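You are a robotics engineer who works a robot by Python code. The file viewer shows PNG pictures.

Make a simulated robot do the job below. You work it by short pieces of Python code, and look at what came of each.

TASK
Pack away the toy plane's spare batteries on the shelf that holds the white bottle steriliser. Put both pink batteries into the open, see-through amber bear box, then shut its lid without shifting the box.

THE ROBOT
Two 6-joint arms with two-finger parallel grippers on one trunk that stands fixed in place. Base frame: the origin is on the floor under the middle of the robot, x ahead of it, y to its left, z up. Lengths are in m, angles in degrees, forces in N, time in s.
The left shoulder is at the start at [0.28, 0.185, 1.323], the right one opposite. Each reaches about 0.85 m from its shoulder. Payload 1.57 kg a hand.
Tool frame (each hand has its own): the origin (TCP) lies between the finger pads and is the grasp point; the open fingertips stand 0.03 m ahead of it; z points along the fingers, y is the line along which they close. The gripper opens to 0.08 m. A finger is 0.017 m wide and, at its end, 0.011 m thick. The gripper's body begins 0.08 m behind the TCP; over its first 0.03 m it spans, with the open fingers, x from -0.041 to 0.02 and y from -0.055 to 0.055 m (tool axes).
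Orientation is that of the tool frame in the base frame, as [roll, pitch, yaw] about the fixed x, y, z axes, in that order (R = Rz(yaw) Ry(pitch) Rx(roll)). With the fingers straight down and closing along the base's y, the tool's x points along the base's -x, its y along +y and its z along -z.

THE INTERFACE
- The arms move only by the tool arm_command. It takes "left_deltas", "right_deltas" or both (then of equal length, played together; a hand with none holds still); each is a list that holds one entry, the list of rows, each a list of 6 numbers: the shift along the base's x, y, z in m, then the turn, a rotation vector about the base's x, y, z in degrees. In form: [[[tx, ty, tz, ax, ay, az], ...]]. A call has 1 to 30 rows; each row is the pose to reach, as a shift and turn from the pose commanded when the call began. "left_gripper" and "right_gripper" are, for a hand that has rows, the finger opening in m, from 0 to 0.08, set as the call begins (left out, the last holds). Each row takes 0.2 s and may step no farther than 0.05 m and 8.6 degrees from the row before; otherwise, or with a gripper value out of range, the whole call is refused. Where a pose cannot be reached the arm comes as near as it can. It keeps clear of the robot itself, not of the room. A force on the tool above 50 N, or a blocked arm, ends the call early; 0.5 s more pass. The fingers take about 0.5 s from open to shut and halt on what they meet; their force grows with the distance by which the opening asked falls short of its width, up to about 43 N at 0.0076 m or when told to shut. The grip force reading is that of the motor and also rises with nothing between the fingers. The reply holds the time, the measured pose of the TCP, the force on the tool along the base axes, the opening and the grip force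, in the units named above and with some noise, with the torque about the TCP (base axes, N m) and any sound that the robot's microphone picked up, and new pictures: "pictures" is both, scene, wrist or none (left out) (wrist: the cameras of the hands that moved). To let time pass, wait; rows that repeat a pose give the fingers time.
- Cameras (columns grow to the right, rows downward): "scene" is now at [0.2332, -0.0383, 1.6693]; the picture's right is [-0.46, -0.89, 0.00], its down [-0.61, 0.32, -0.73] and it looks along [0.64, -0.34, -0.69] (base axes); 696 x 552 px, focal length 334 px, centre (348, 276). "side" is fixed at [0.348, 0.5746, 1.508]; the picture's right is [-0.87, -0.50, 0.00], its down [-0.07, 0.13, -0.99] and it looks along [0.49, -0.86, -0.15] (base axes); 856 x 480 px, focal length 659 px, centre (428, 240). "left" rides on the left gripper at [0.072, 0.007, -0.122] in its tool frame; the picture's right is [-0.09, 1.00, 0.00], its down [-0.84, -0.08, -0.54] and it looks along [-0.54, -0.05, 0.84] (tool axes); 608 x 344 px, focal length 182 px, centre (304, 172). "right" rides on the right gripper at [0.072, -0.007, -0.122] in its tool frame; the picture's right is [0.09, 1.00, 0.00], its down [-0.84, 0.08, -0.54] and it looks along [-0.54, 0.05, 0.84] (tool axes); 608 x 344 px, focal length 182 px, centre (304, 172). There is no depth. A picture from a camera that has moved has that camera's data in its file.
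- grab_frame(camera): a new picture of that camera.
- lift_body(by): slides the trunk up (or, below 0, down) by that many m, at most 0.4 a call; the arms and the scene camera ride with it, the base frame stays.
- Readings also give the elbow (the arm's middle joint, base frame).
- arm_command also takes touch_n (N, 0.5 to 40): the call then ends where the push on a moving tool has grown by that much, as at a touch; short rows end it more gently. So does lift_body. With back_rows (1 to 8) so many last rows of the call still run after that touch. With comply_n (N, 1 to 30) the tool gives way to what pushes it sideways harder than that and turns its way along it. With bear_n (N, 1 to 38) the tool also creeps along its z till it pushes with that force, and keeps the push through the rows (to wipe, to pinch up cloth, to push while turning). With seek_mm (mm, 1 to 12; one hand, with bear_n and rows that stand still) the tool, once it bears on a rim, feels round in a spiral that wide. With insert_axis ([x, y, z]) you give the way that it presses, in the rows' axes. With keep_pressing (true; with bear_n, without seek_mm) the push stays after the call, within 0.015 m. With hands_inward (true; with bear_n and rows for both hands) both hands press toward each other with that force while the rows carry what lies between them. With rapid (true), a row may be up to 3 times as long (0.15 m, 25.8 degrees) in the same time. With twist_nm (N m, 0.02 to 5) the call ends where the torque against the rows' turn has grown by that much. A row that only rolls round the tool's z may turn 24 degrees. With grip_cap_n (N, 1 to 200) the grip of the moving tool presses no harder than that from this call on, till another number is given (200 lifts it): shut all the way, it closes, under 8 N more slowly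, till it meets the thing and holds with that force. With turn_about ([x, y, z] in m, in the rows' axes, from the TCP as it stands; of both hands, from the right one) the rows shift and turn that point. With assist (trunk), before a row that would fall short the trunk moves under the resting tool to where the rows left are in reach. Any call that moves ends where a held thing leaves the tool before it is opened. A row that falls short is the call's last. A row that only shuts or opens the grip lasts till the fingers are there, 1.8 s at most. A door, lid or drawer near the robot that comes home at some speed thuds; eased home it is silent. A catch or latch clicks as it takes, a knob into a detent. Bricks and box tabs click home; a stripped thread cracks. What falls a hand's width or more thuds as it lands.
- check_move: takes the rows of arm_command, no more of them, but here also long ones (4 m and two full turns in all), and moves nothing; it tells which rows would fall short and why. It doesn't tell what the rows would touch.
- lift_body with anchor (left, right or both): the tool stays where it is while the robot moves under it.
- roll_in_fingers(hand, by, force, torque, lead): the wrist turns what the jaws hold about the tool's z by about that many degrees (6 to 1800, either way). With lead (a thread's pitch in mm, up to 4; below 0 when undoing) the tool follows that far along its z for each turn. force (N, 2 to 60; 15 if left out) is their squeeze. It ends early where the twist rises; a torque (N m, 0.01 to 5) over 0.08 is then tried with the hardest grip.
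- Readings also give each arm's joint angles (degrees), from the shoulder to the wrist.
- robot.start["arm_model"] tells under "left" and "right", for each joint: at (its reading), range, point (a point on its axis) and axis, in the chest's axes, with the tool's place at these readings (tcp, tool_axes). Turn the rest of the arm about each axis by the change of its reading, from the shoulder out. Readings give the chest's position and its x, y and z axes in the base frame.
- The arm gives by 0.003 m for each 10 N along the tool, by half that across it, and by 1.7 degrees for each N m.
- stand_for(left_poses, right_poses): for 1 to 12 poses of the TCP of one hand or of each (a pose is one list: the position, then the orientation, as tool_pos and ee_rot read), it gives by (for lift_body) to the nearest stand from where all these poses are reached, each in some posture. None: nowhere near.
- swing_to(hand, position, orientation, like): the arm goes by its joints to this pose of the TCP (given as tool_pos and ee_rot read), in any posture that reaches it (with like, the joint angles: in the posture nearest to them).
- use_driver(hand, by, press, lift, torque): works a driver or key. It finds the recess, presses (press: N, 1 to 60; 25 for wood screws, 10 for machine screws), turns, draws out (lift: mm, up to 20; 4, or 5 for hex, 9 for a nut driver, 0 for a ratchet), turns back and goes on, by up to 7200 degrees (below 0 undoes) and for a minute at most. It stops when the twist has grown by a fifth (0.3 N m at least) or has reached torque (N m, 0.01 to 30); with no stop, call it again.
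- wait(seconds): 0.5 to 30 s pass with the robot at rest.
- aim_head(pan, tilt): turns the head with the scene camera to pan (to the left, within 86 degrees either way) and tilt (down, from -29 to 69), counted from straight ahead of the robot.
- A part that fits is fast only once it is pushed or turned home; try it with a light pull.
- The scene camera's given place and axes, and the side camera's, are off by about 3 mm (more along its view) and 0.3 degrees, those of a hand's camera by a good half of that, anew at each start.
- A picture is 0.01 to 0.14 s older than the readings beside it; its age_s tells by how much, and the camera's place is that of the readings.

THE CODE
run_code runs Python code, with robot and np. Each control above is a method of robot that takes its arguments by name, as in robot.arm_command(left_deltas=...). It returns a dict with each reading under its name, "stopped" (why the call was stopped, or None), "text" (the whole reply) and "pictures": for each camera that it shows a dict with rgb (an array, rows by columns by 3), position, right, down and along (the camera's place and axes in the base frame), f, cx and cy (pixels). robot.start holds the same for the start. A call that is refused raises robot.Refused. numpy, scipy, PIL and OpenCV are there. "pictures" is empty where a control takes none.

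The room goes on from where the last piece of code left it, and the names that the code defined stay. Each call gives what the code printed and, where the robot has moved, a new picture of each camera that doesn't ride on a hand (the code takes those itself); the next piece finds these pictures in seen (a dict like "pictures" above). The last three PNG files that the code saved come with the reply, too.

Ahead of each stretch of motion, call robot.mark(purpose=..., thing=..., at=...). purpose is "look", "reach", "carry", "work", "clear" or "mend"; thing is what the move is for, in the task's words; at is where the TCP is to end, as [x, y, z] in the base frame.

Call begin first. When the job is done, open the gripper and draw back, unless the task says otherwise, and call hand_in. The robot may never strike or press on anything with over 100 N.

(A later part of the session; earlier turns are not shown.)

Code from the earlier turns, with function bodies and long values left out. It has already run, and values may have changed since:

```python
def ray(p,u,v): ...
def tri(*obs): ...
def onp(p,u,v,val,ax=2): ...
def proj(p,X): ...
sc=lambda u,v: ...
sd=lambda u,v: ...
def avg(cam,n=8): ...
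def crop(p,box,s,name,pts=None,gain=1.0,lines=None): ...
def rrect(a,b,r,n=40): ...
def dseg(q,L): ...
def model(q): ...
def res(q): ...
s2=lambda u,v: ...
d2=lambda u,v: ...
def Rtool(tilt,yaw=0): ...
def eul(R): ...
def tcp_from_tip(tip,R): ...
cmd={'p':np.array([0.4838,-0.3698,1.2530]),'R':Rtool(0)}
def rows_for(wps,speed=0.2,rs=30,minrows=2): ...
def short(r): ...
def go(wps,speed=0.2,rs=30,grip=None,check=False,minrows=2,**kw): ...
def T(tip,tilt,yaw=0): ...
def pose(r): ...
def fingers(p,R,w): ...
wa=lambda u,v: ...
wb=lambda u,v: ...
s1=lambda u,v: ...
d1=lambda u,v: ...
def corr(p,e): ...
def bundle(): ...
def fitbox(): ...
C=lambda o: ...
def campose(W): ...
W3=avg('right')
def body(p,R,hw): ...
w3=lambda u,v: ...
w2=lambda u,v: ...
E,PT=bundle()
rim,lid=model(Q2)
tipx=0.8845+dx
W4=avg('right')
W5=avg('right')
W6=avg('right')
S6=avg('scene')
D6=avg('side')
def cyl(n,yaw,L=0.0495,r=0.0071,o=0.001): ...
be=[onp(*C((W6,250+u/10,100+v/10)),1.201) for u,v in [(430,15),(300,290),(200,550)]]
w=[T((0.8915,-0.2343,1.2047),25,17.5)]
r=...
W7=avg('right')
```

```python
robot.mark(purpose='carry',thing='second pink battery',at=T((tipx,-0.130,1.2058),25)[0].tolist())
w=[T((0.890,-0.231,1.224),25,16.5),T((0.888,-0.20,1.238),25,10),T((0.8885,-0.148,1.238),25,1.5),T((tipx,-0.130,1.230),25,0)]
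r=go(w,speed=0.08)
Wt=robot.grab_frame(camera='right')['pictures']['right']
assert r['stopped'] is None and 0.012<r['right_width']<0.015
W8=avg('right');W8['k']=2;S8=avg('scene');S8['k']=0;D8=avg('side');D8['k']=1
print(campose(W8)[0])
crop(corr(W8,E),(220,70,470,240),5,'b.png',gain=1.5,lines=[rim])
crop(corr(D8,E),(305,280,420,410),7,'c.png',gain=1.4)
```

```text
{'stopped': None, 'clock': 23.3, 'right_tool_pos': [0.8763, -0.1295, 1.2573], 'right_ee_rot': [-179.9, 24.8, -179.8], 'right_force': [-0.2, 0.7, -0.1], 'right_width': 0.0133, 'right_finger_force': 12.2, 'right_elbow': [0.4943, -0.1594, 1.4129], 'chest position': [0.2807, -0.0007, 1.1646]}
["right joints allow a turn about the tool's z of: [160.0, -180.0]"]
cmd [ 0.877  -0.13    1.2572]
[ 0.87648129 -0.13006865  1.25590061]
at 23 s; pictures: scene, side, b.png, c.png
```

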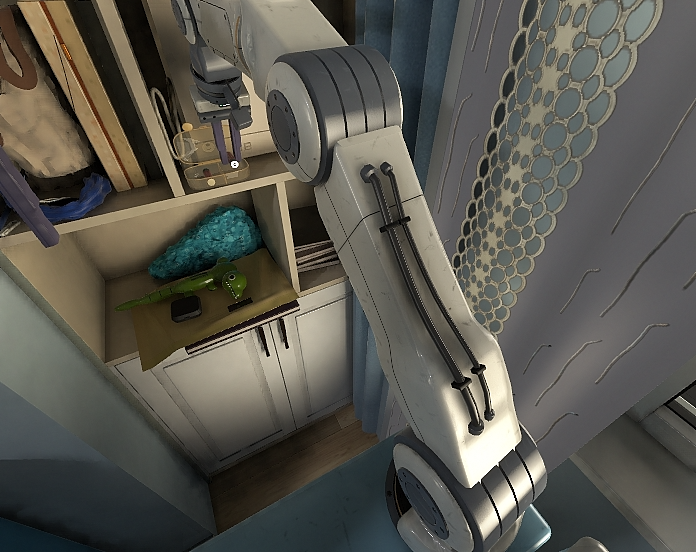

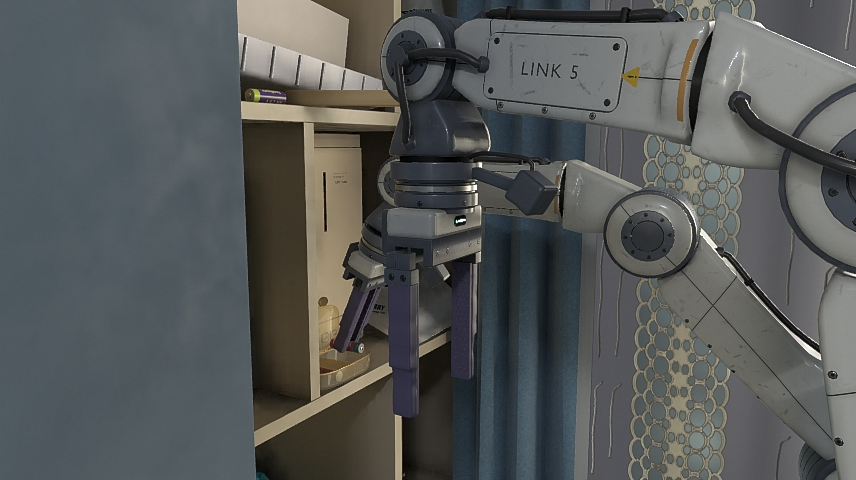

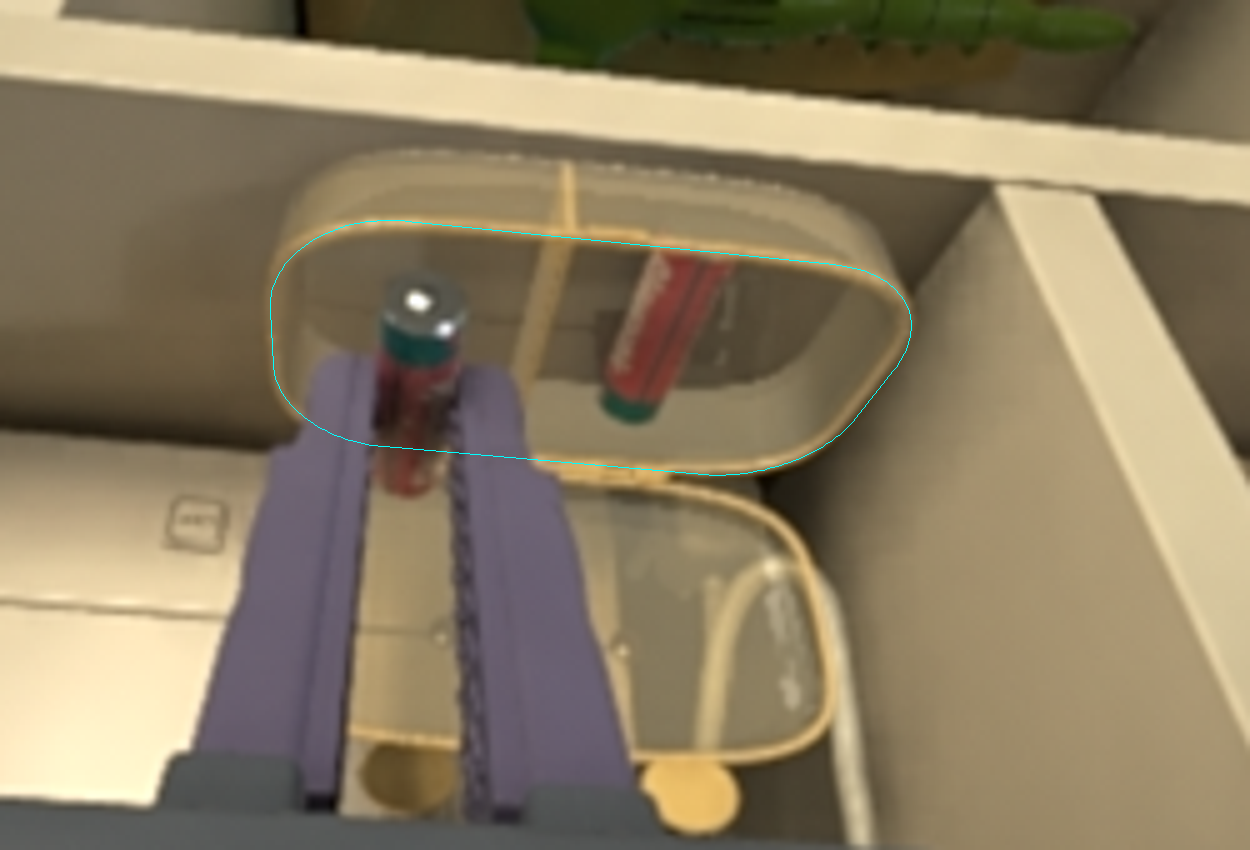

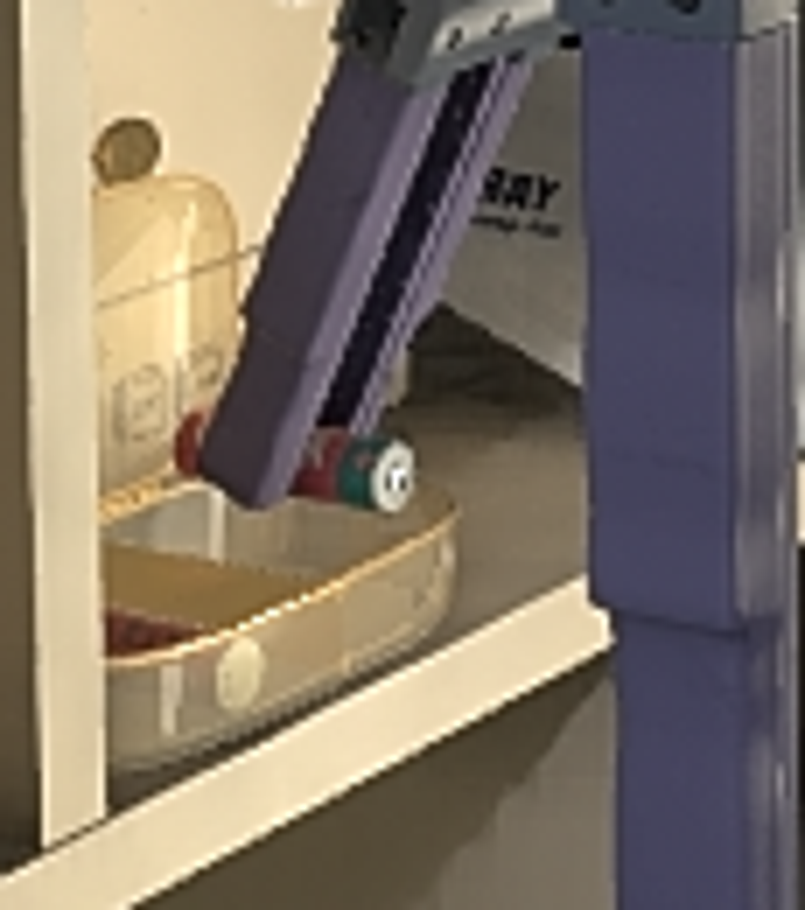

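```python
n,err=tri(C((W8,220+423/5,70+303/5)),C((D8,305+393/7,280+477/7)));print(n,err)
assert 0.860<n[0]<0.865 and -0.133<n[1]<-0.128
r=go([T((tipx,-0.1305,1.2058),25)],speed=0.025,touch_n=2.5)
W9=avg('right');W9['k']=2;S9=avg('scene');S9['k']=0;D9=avg('side');D9['k']=1
print(campose(W9)[0])
crop(corr(W9,E),(220,70,470,240),5,'b.png',gain=1.5,lines=[rim])
crop(corr(D9,E),(305,280,420,410),7,'c.png',gain=1.4)
crop(corr(S9,E),(165,105,305,205),9,'a.png',gain=1.4)
```

```text
[ 0.8626 -0.1307  1.2314] [0.0001, 0.0001]
{'stopped': None, 'clock': 25.0, 'right_tool_pos': [0.8777, -0.1298, 1.2337], 'right_ee_rot': [-179.9, 24.8, -179.8], 'right_force': [0.5, 0.1, -0.7], 'right_width': 0.0133, 'right_finger_force': 12.9, 'right_elbow': [0.4919, -0.1661, 1.4158], 'chest position': [0.2807, -0.0007, 1.1646]}
["right joints allow a turn about the tool's z of: [160.0, -180.0]"]
cmd [ 0.877  -0.1305  1.233 ]
[ 0.87678665 -0.13099964  1.23380998]
at 25 s; pictures: scene, side, b.png, c.png, a.png
```

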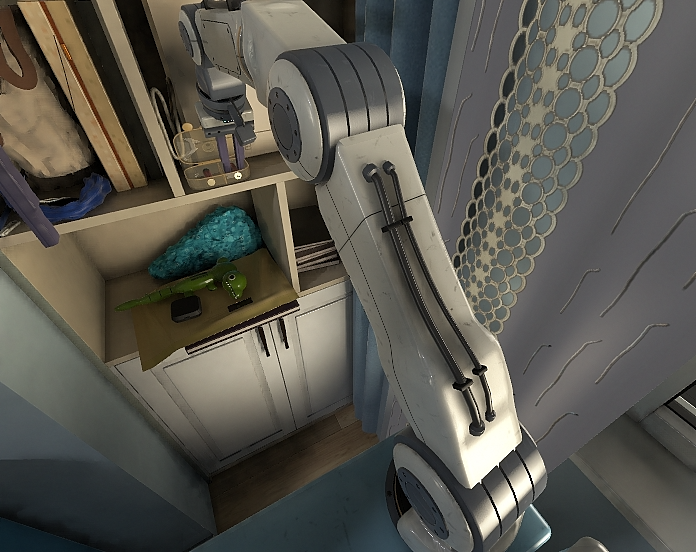

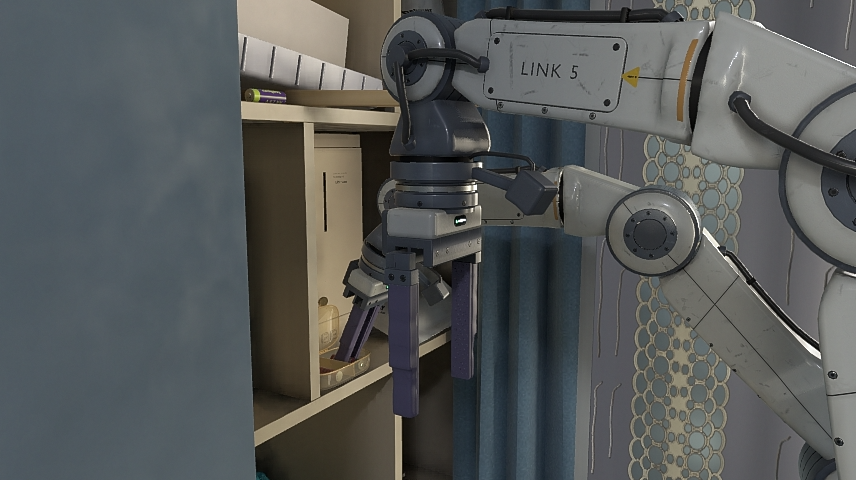

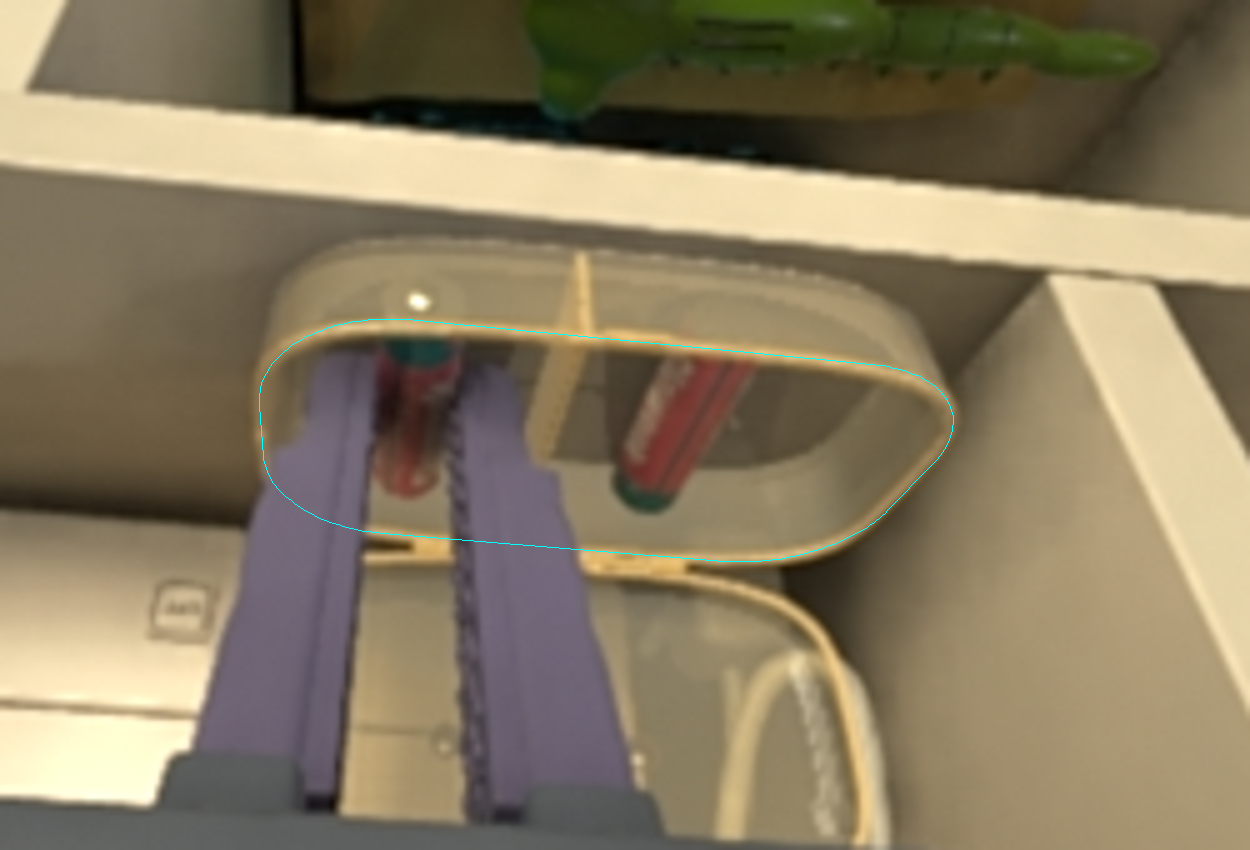

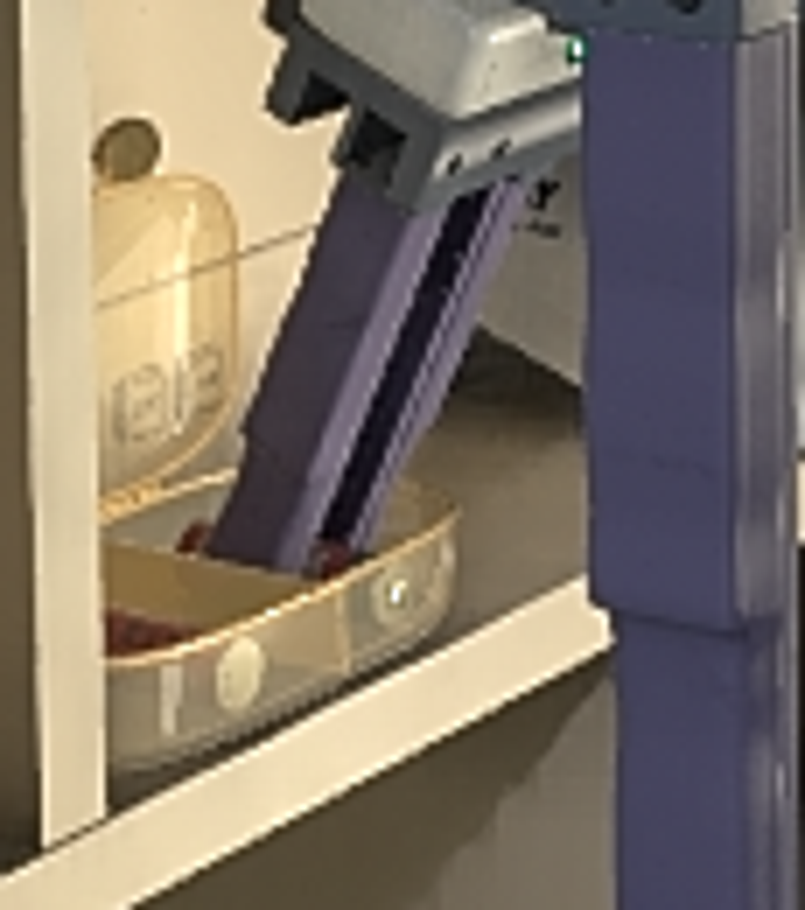

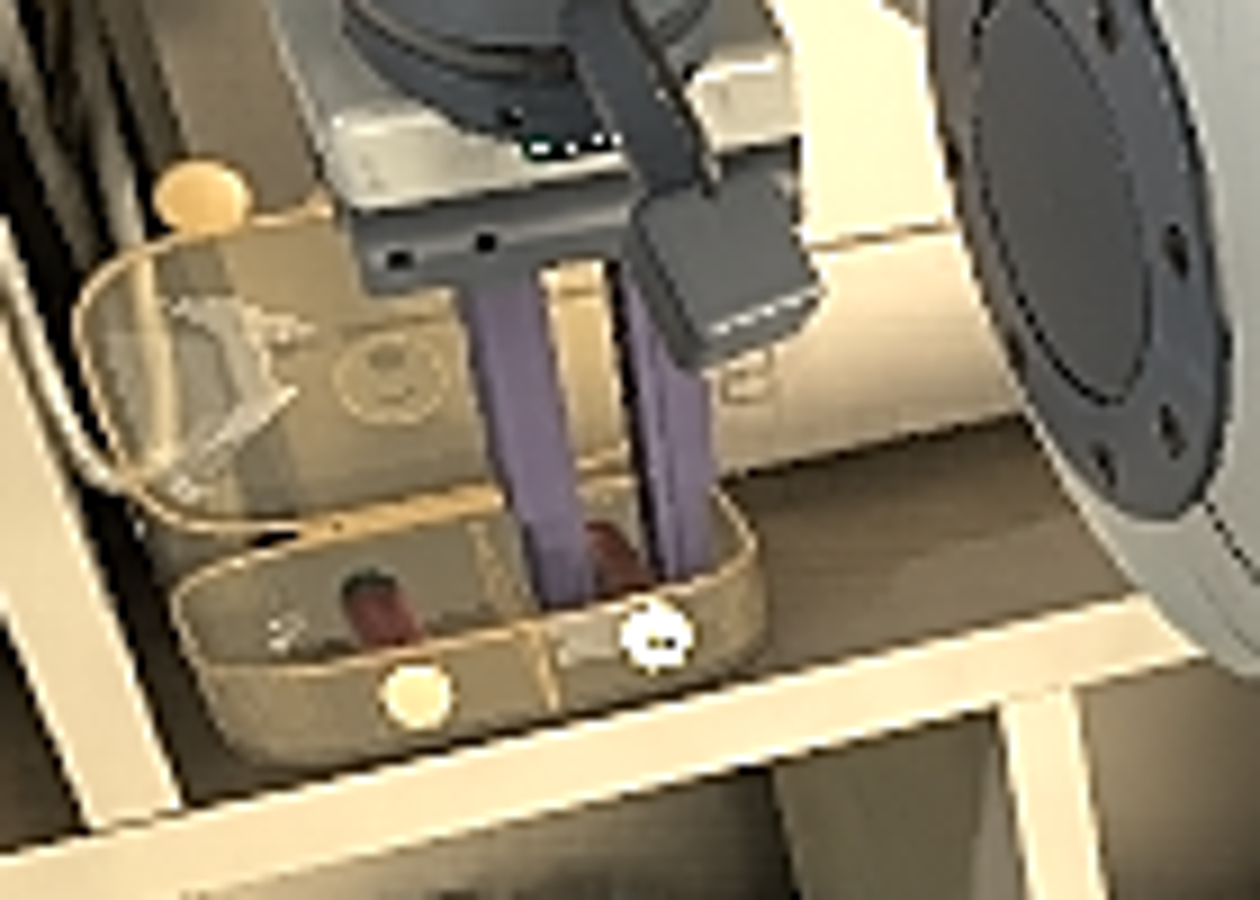

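```python
w4=lambda u,v:(W4,170+u/5,70+v/5);w5=lambda u,v:(W5,170+u/5,70+v/5);w8=lambda u,v:(W8,220+u/5,70+v/5);w9=lambda u,v:(W9,220+u/5,70+v/5);w6=lambda u,v:(W6,u/2,v/2)
tc=lambda *o:tri(*[C(x) for x in o])
print('ster left',tc(wb(768,555),w3(862,675),w4(661,634),w5(661,733)))
print('icon R',tc(wb(402,451),w3(415,544),w4(235,510),w5(209,598),w8(197,524),w9(183,610),s1(744,367)))
print('icon L',tc(w4(323,516),w5(300,605),s1(657,385)))
print('eye R',tc(w3(703,675),w4(454,618),w8(441,634),w9(443,742),s1(465,305),s2(552,308),w6(762,428)))
print('eye L',tc(w3(886,692),w4(642,629),w5(640,738),s1(283,341)))
print('ear L',tc(wb(856,677),w8(691,796),w6(847,490),s1(203,197),s2(268,238)))
print('ear R',tc(w4(380,762),w8(408,778),s2(560,166),d2(188,115),s1(465,154)))
print('hinge R end',tc(w3(655,487),w4(435,437),w5(420,528),w9(415,548)))
print('hinge L end',tc(w3(921,505),w8(668,478),w9(686,568),wb(815,411)))
crop(W6,(345,165,455,260),11,'a.png',gain=1.3)
crop(W7,(345,150,505,290),8,'b.png',gain=1.3)
crop(D6,(312,292,352,357),16,'c.png',gain=1.5)
```

```text
ster left (array([ 0.947 , -0.076 ,  1.2494]), [0.0006, 0.001, 0.0004, 0.0])
icon R (array([ 0.9456, -0.1766,  1.2262]), [0.0006, 0.0011, 0.0005, 0.0006, 0.0008, 0.0003, 0.0012])
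icon L (array([ 0.9429, -0.1556,  1.2279]), [0.0002, 0.0004, 0.0003])
eye R (array([ 0.9301, -0.1189,  1.2566]), [0.0005, 0.0009, 0.0008, 0.001, 0.0012, 0.0008, 0.0018])
eye L (array([ 0.9303, -0.0808,  1.2568]), [0.0005, 0.0003, 0.0005, 0.0006])
ear L (array([ 0.9224, -0.0734,  1.2889]), [0.0009, 0.0004, 0.0016, 0.0005, 0.0003])
ear R (array([ 0.9211, -0.1253,  1.2899]), [0.0006, 0.0008, 0.0004, 0.0003, 0.0007])
hinge R end (array([ 0.9187, -0.1279,  1.2207]), [0.0003, 0.0004, 0.0003, 0.0006])
hinge L end (array([ 0.9155, -0.0726,  1.2226]), [0.0007, 0.0002, 0.0002, 0.0006])
at 25 s; pictures: a.png, b.png, c.png
```

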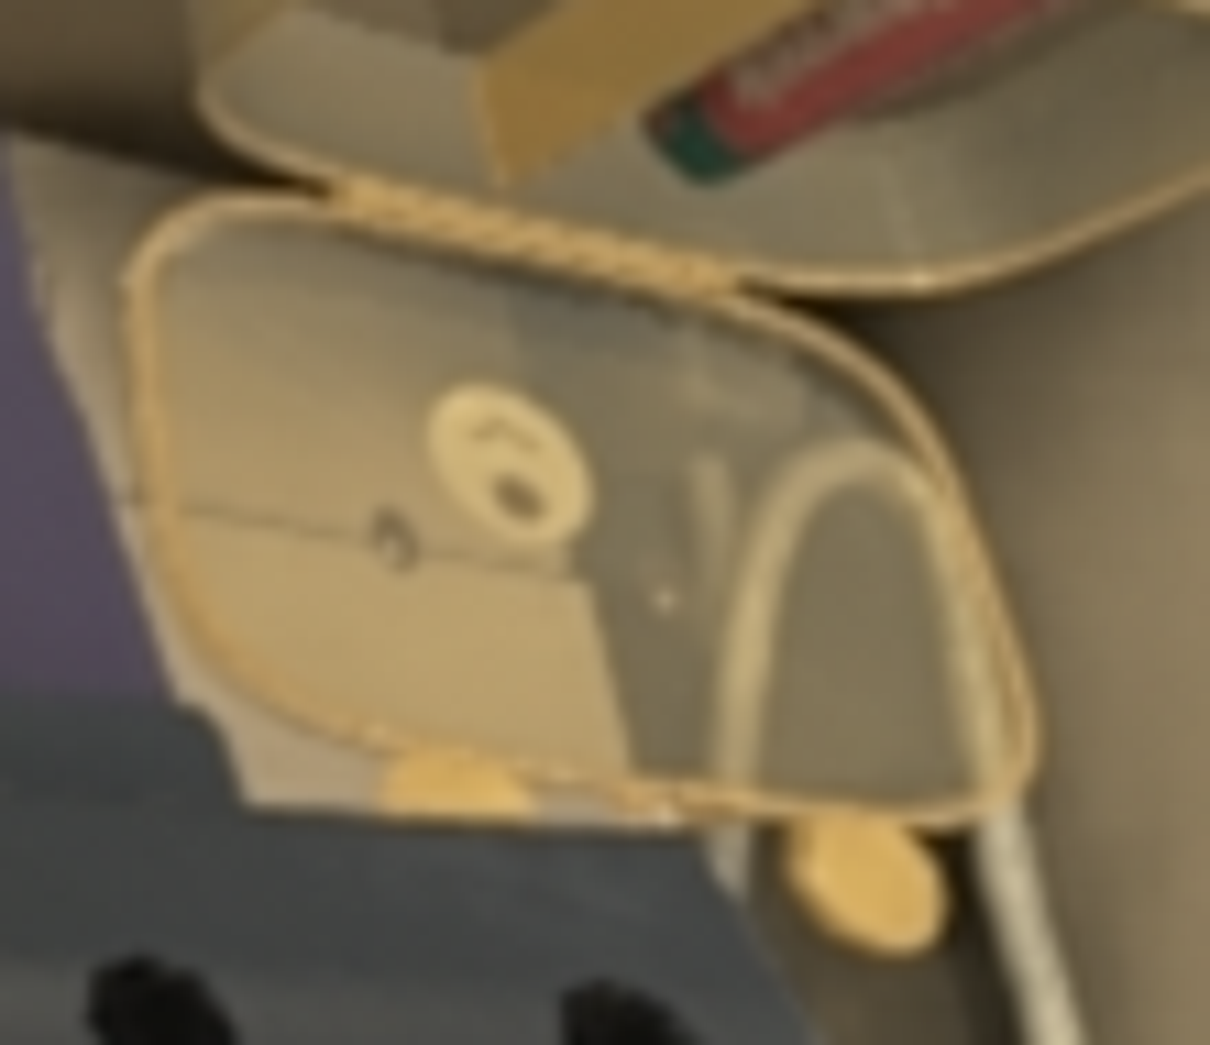

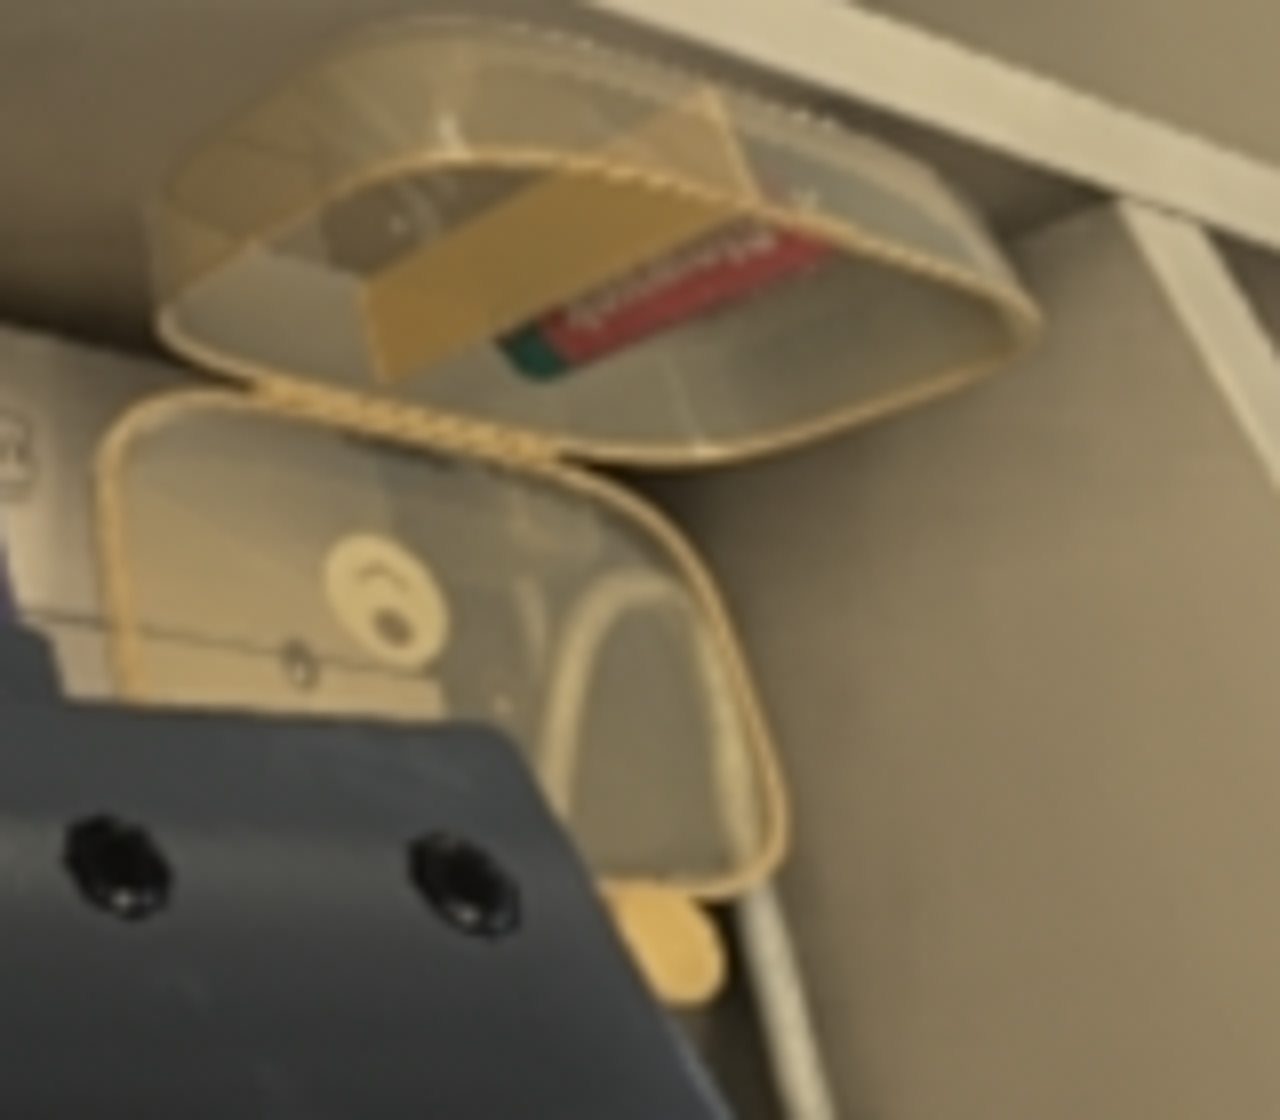

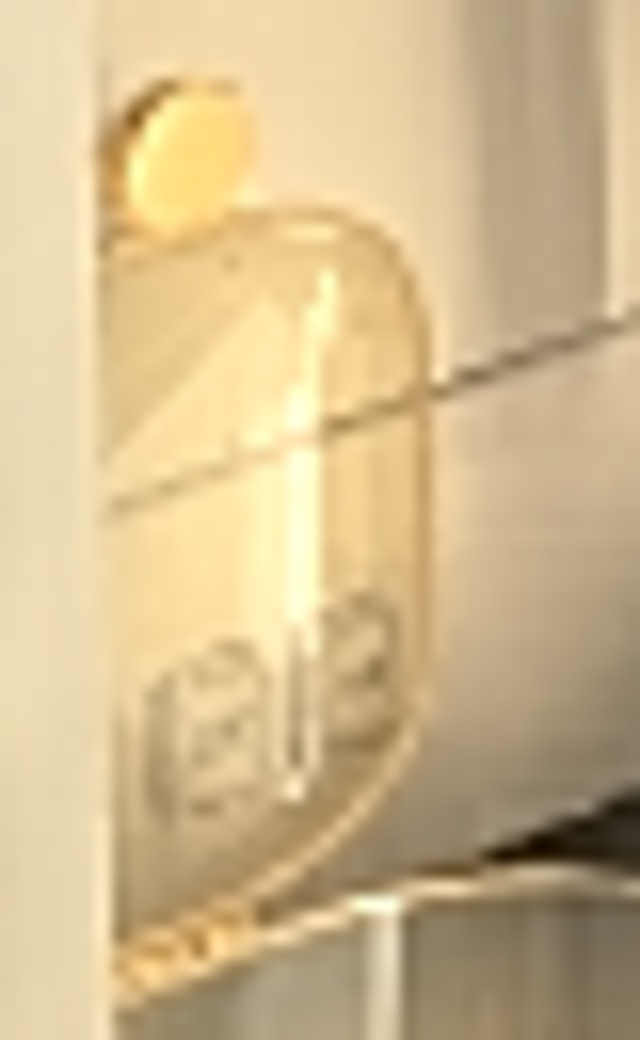

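```python
def K(x,y,z,tilt):   # pose from the fingertips' lower, near edge
    R=Rtool(tilt);return (np.array([x,y,z])-R@[0.0085,0,0.03],R)
robot.mark(purpose='clear',thing='second pink battery',at=T((tipx-0.003,-0.1305,1.232),25)[0].tolist())
r=robot.arm_command(right_deltas=[[[0,0,0,0,0,0]]],right_gripper=0.018);short(r)
r=go([T((tipx-0.001,-0.1305,1.224),25),T((tipx-0.003,-0.1305,1.232),25)],speed=0.06)
ye=-0.125
w=[K(0.886,-0.128,1.27,33),K(0.898,-0.126,1.296,38),K(0.915,ye,1.306,40),K(0.928,ye,1.304,40)]
go(w,speed=0.08,check=True)
robot.mark(purpose='reach',thing='lid of the bear box',at=K(0.930,ye,1.295,40)[0].tolist())
r=go(w,speed=0.08,grip=0.0,grip_cap_n=15)
def look():
    W=avg('right');W['k']=2;S_=avg('scene');S_['k']=0;D_=avg('side');D_['k']=1
    print('cam pose',campose(W)[0].round(4));return W,S_,D_
Wa,Sa,Da=look()
F=fingers(cmd['p'],cmd['R'],0.0)
crop(corr(Wa,E),(200,30,450,200),5,'b.png',gain=1.3,lines=[rim])
crop(corr(Da,E),(305,260,400,400),8,'c.png',gain=1.4,lines=F)
crop(corr(Sa,E),(155,85,295,205),8,'a.png',gain=1.4)
```

```text
{'stopped': None, 'clock': 25.6, 'right_tool_pos': [0.8778, -0.1297, 1.2334], 'right_ee_rot': [-180.0, 24.8, 179.8], 'right_force': [0.0, -0.4, 0.0], 'right_width': 0.0181, 'right_finger_force': 0.1, 'right_elbow': [0.4912, -0.1619, 1.415], 'chest position': [0.2807, -0.0007, 1.1646]}
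["right joints allow a turn about the tool's z of: [160.0, -180.0]"]
{'stopped': None, 'clock': 26.8, 'right_tool_pos': [0.8733, -0.1305, 1.2604], 'right_ee_rot': [-180.0, 24.9, 179.8], 'right_force': [-0.1, -1.1, 0.2], 'right_width': 0.0181, 'right_finger_force': 0.0, 'right_elbow': [0.4887, -0.1633, 1.4173], 'chest position': [0.2807, -0.0007, 1.1646]}
["right joints allow a turn about the tool's z of: [160.0, -180.0]"]
cmd [ 0.874  -0.1305  1.2592]
every row is in reach
{'stopped': None, 'clock': 29.1, 'right_tool_pos': [0.9145, -0.1263, 1.3319], 'right_ee_rot': [179.8, 40.0, 180.0], 'right_force': [0.8, -0.1, -0.6], 'right_width': 0.0004, 'right_finger_force': 0.0, 'right_elbow': [0.4905, -0.1608, 1.4166], 'chest position': [0.2807, -0.0007, 1.1646]}
["right joints allow a turn about the tool's z of: [160.0, -180.0]"]
cmd [ 0.9152 -0.125   1.3324]
cam pose [ 0.9149 -0.1257  1.3333]
at 29 s; pictures: scene, side, b.png, c.png, a.png
```

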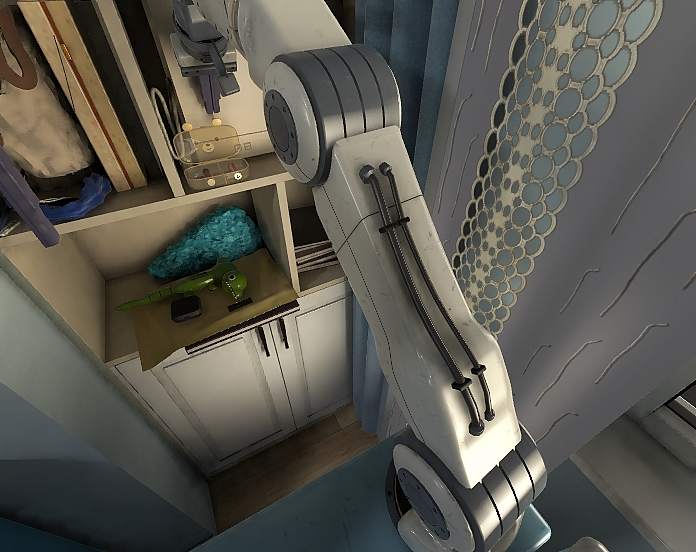

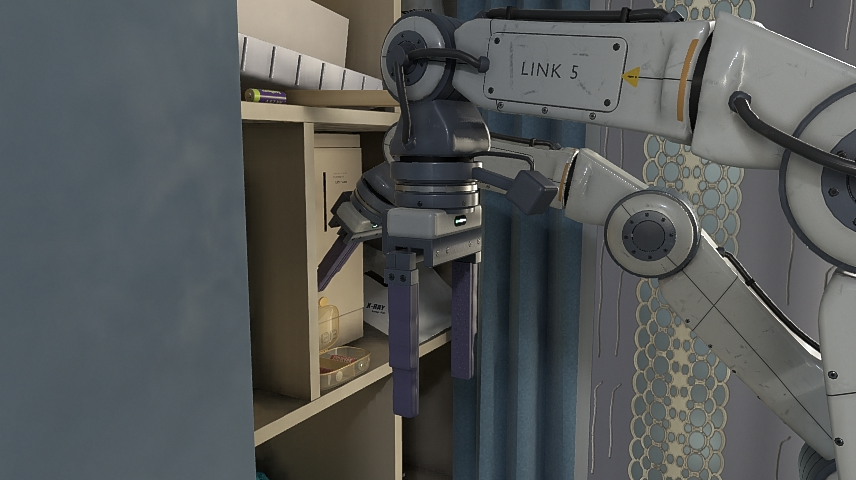

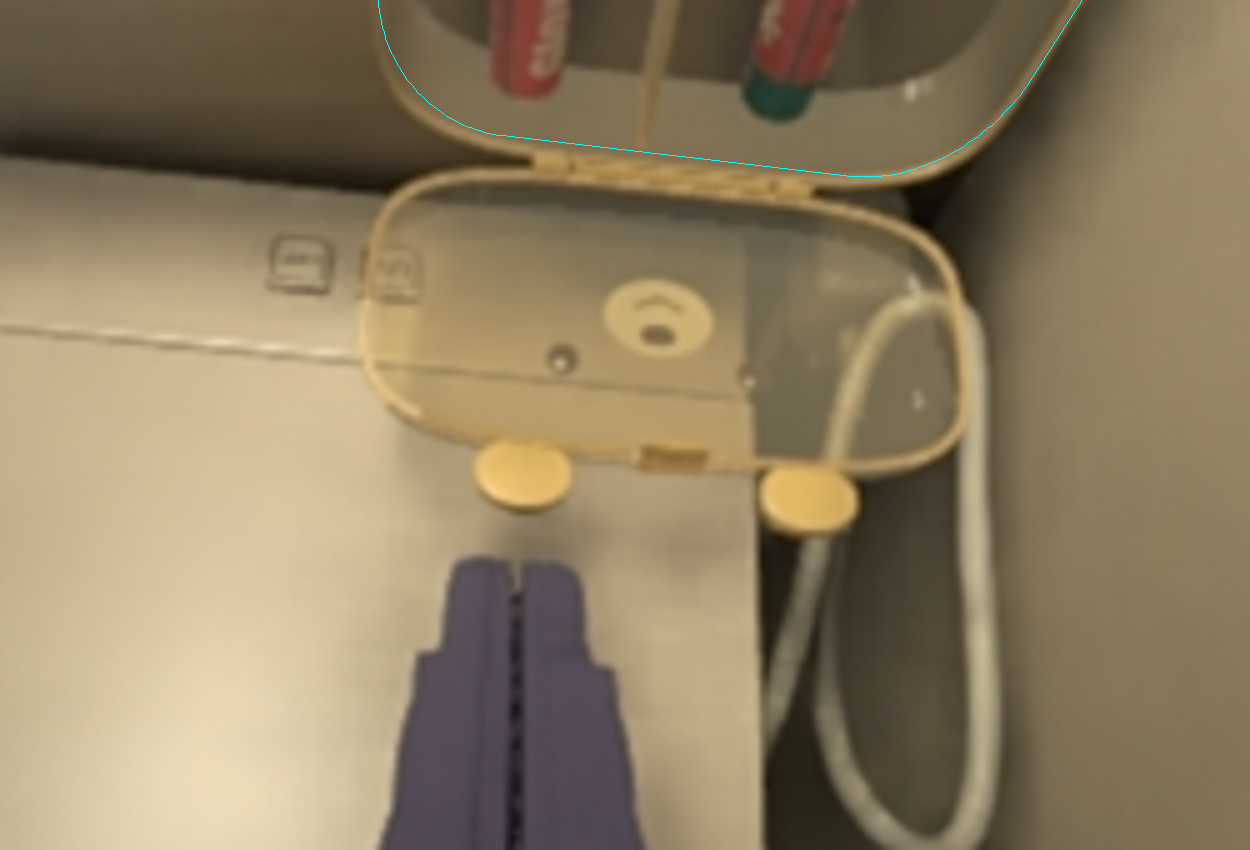

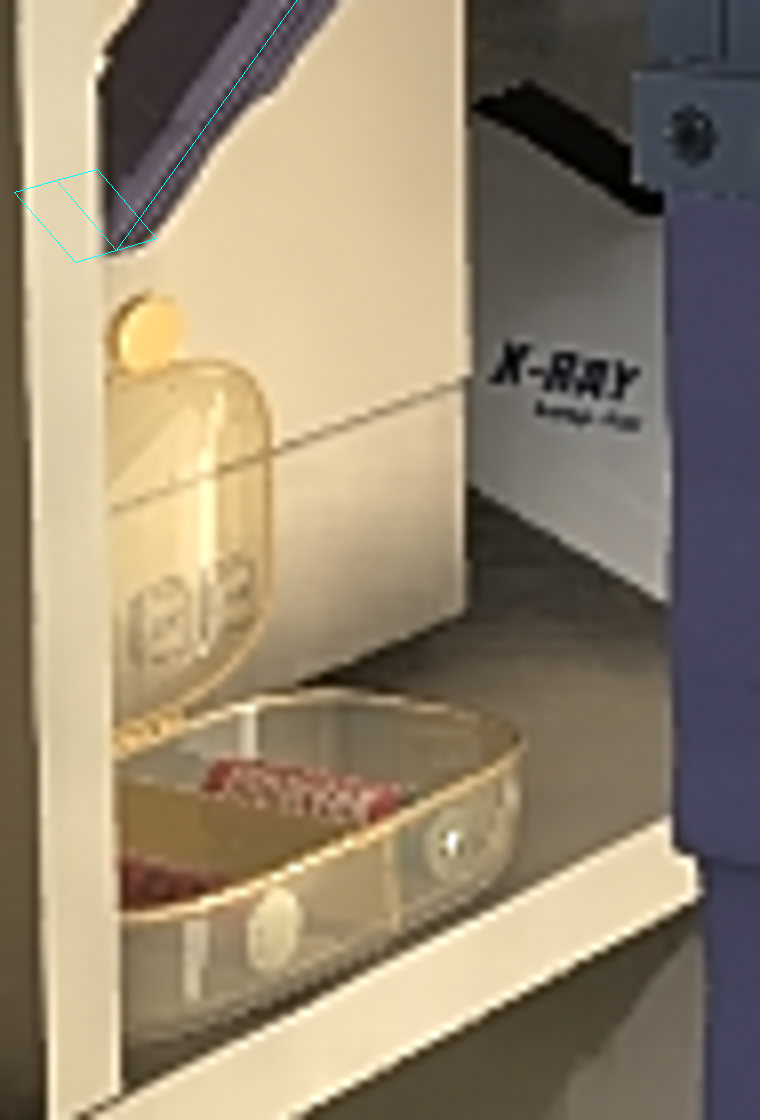

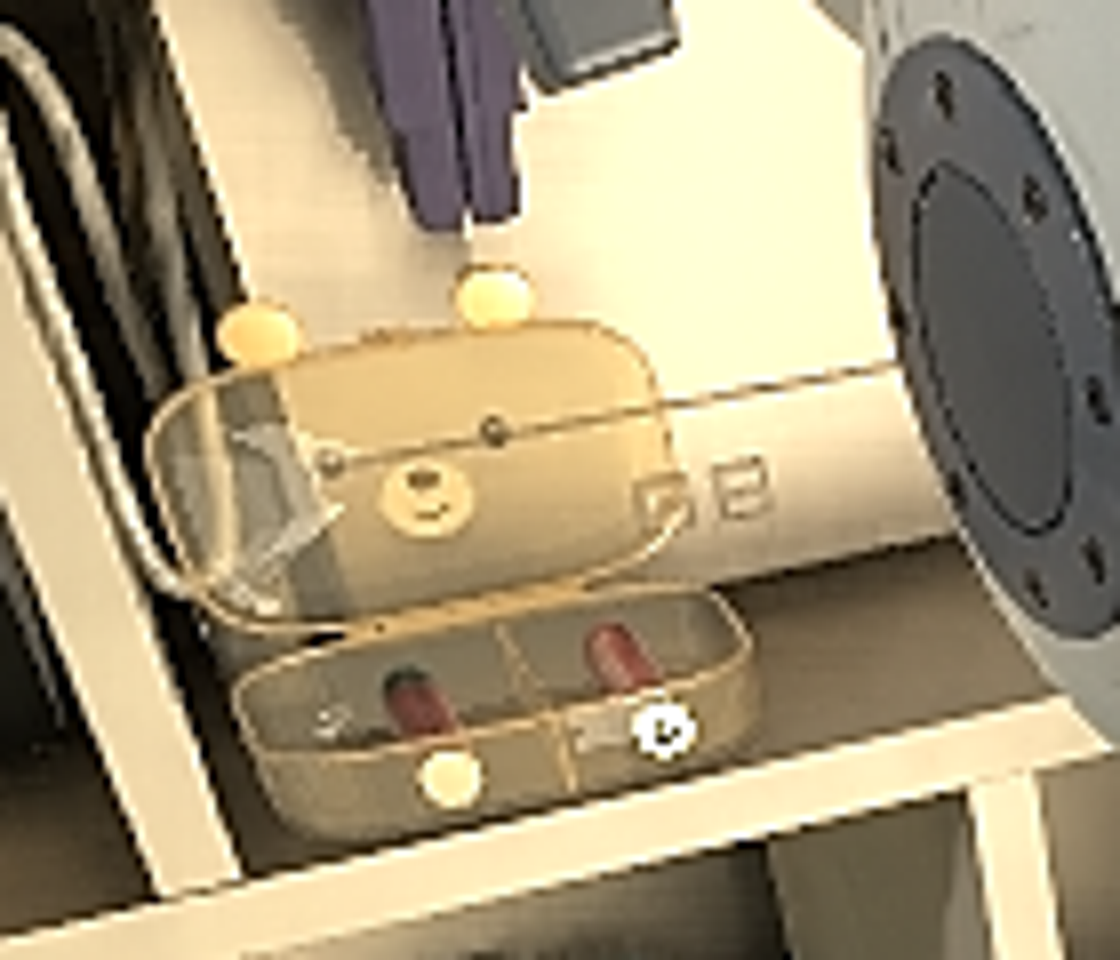

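```python
H=np.array([0.918,1.2212])
def arc(a,rad=0.0705,tilt=40,y=ye):
    a=np.radians(a);return K(H[0]-rad*np.cos(a),y,H[1]+rad*np.sin(a),tilt)
w=[K(0.9293,ye,1.298,40),K(0.928,ye,1.2935,40),arc(94),arc(88),arc(82),arc(76),arc(70)]
robot.mark(purpose='work',thing='lid of the bear box',at=w[-1][0].tolist())
r=go(w,speed=0.022,touch_n=3)
Wb,Sb,Db=look()
crop(corr(Wb,E),(200,20,450,190),5,'b.png',gain=1.3,lines=[rim])
crop(corr(Db,E),(305,260,400,400),8,'c.png',gain=1.4)
crop(corr(Sb,E),(155,85,295,205),8,'a.png',gain=1.4)
```

```text
{'stopped': None, 'clock': 32.3, 'right_tool_pos': [0.8827, -0.1253, 1.3154], 'right_ee_rot': [179.8, 40.0, 180.0], 'right_force': [-0.4, -0.5, 0.6], 'right_width': 0.0004, 'right_finger_force': 0.0, 'right_elbow': [0.4509, -0.1655, 1.4476], 'chest position': [0.2807, -0.0007, 1.1646]}
["right joints allow a turn about the tool's z of: [160.0, -180.0]"]
cmd [ 0.8811 -0.125   1.3159]
cam pose [ 0.8824 -0.1245  1.316 ]
at 32 s; pictures: scene, side, b.png, c.png, a.png
```

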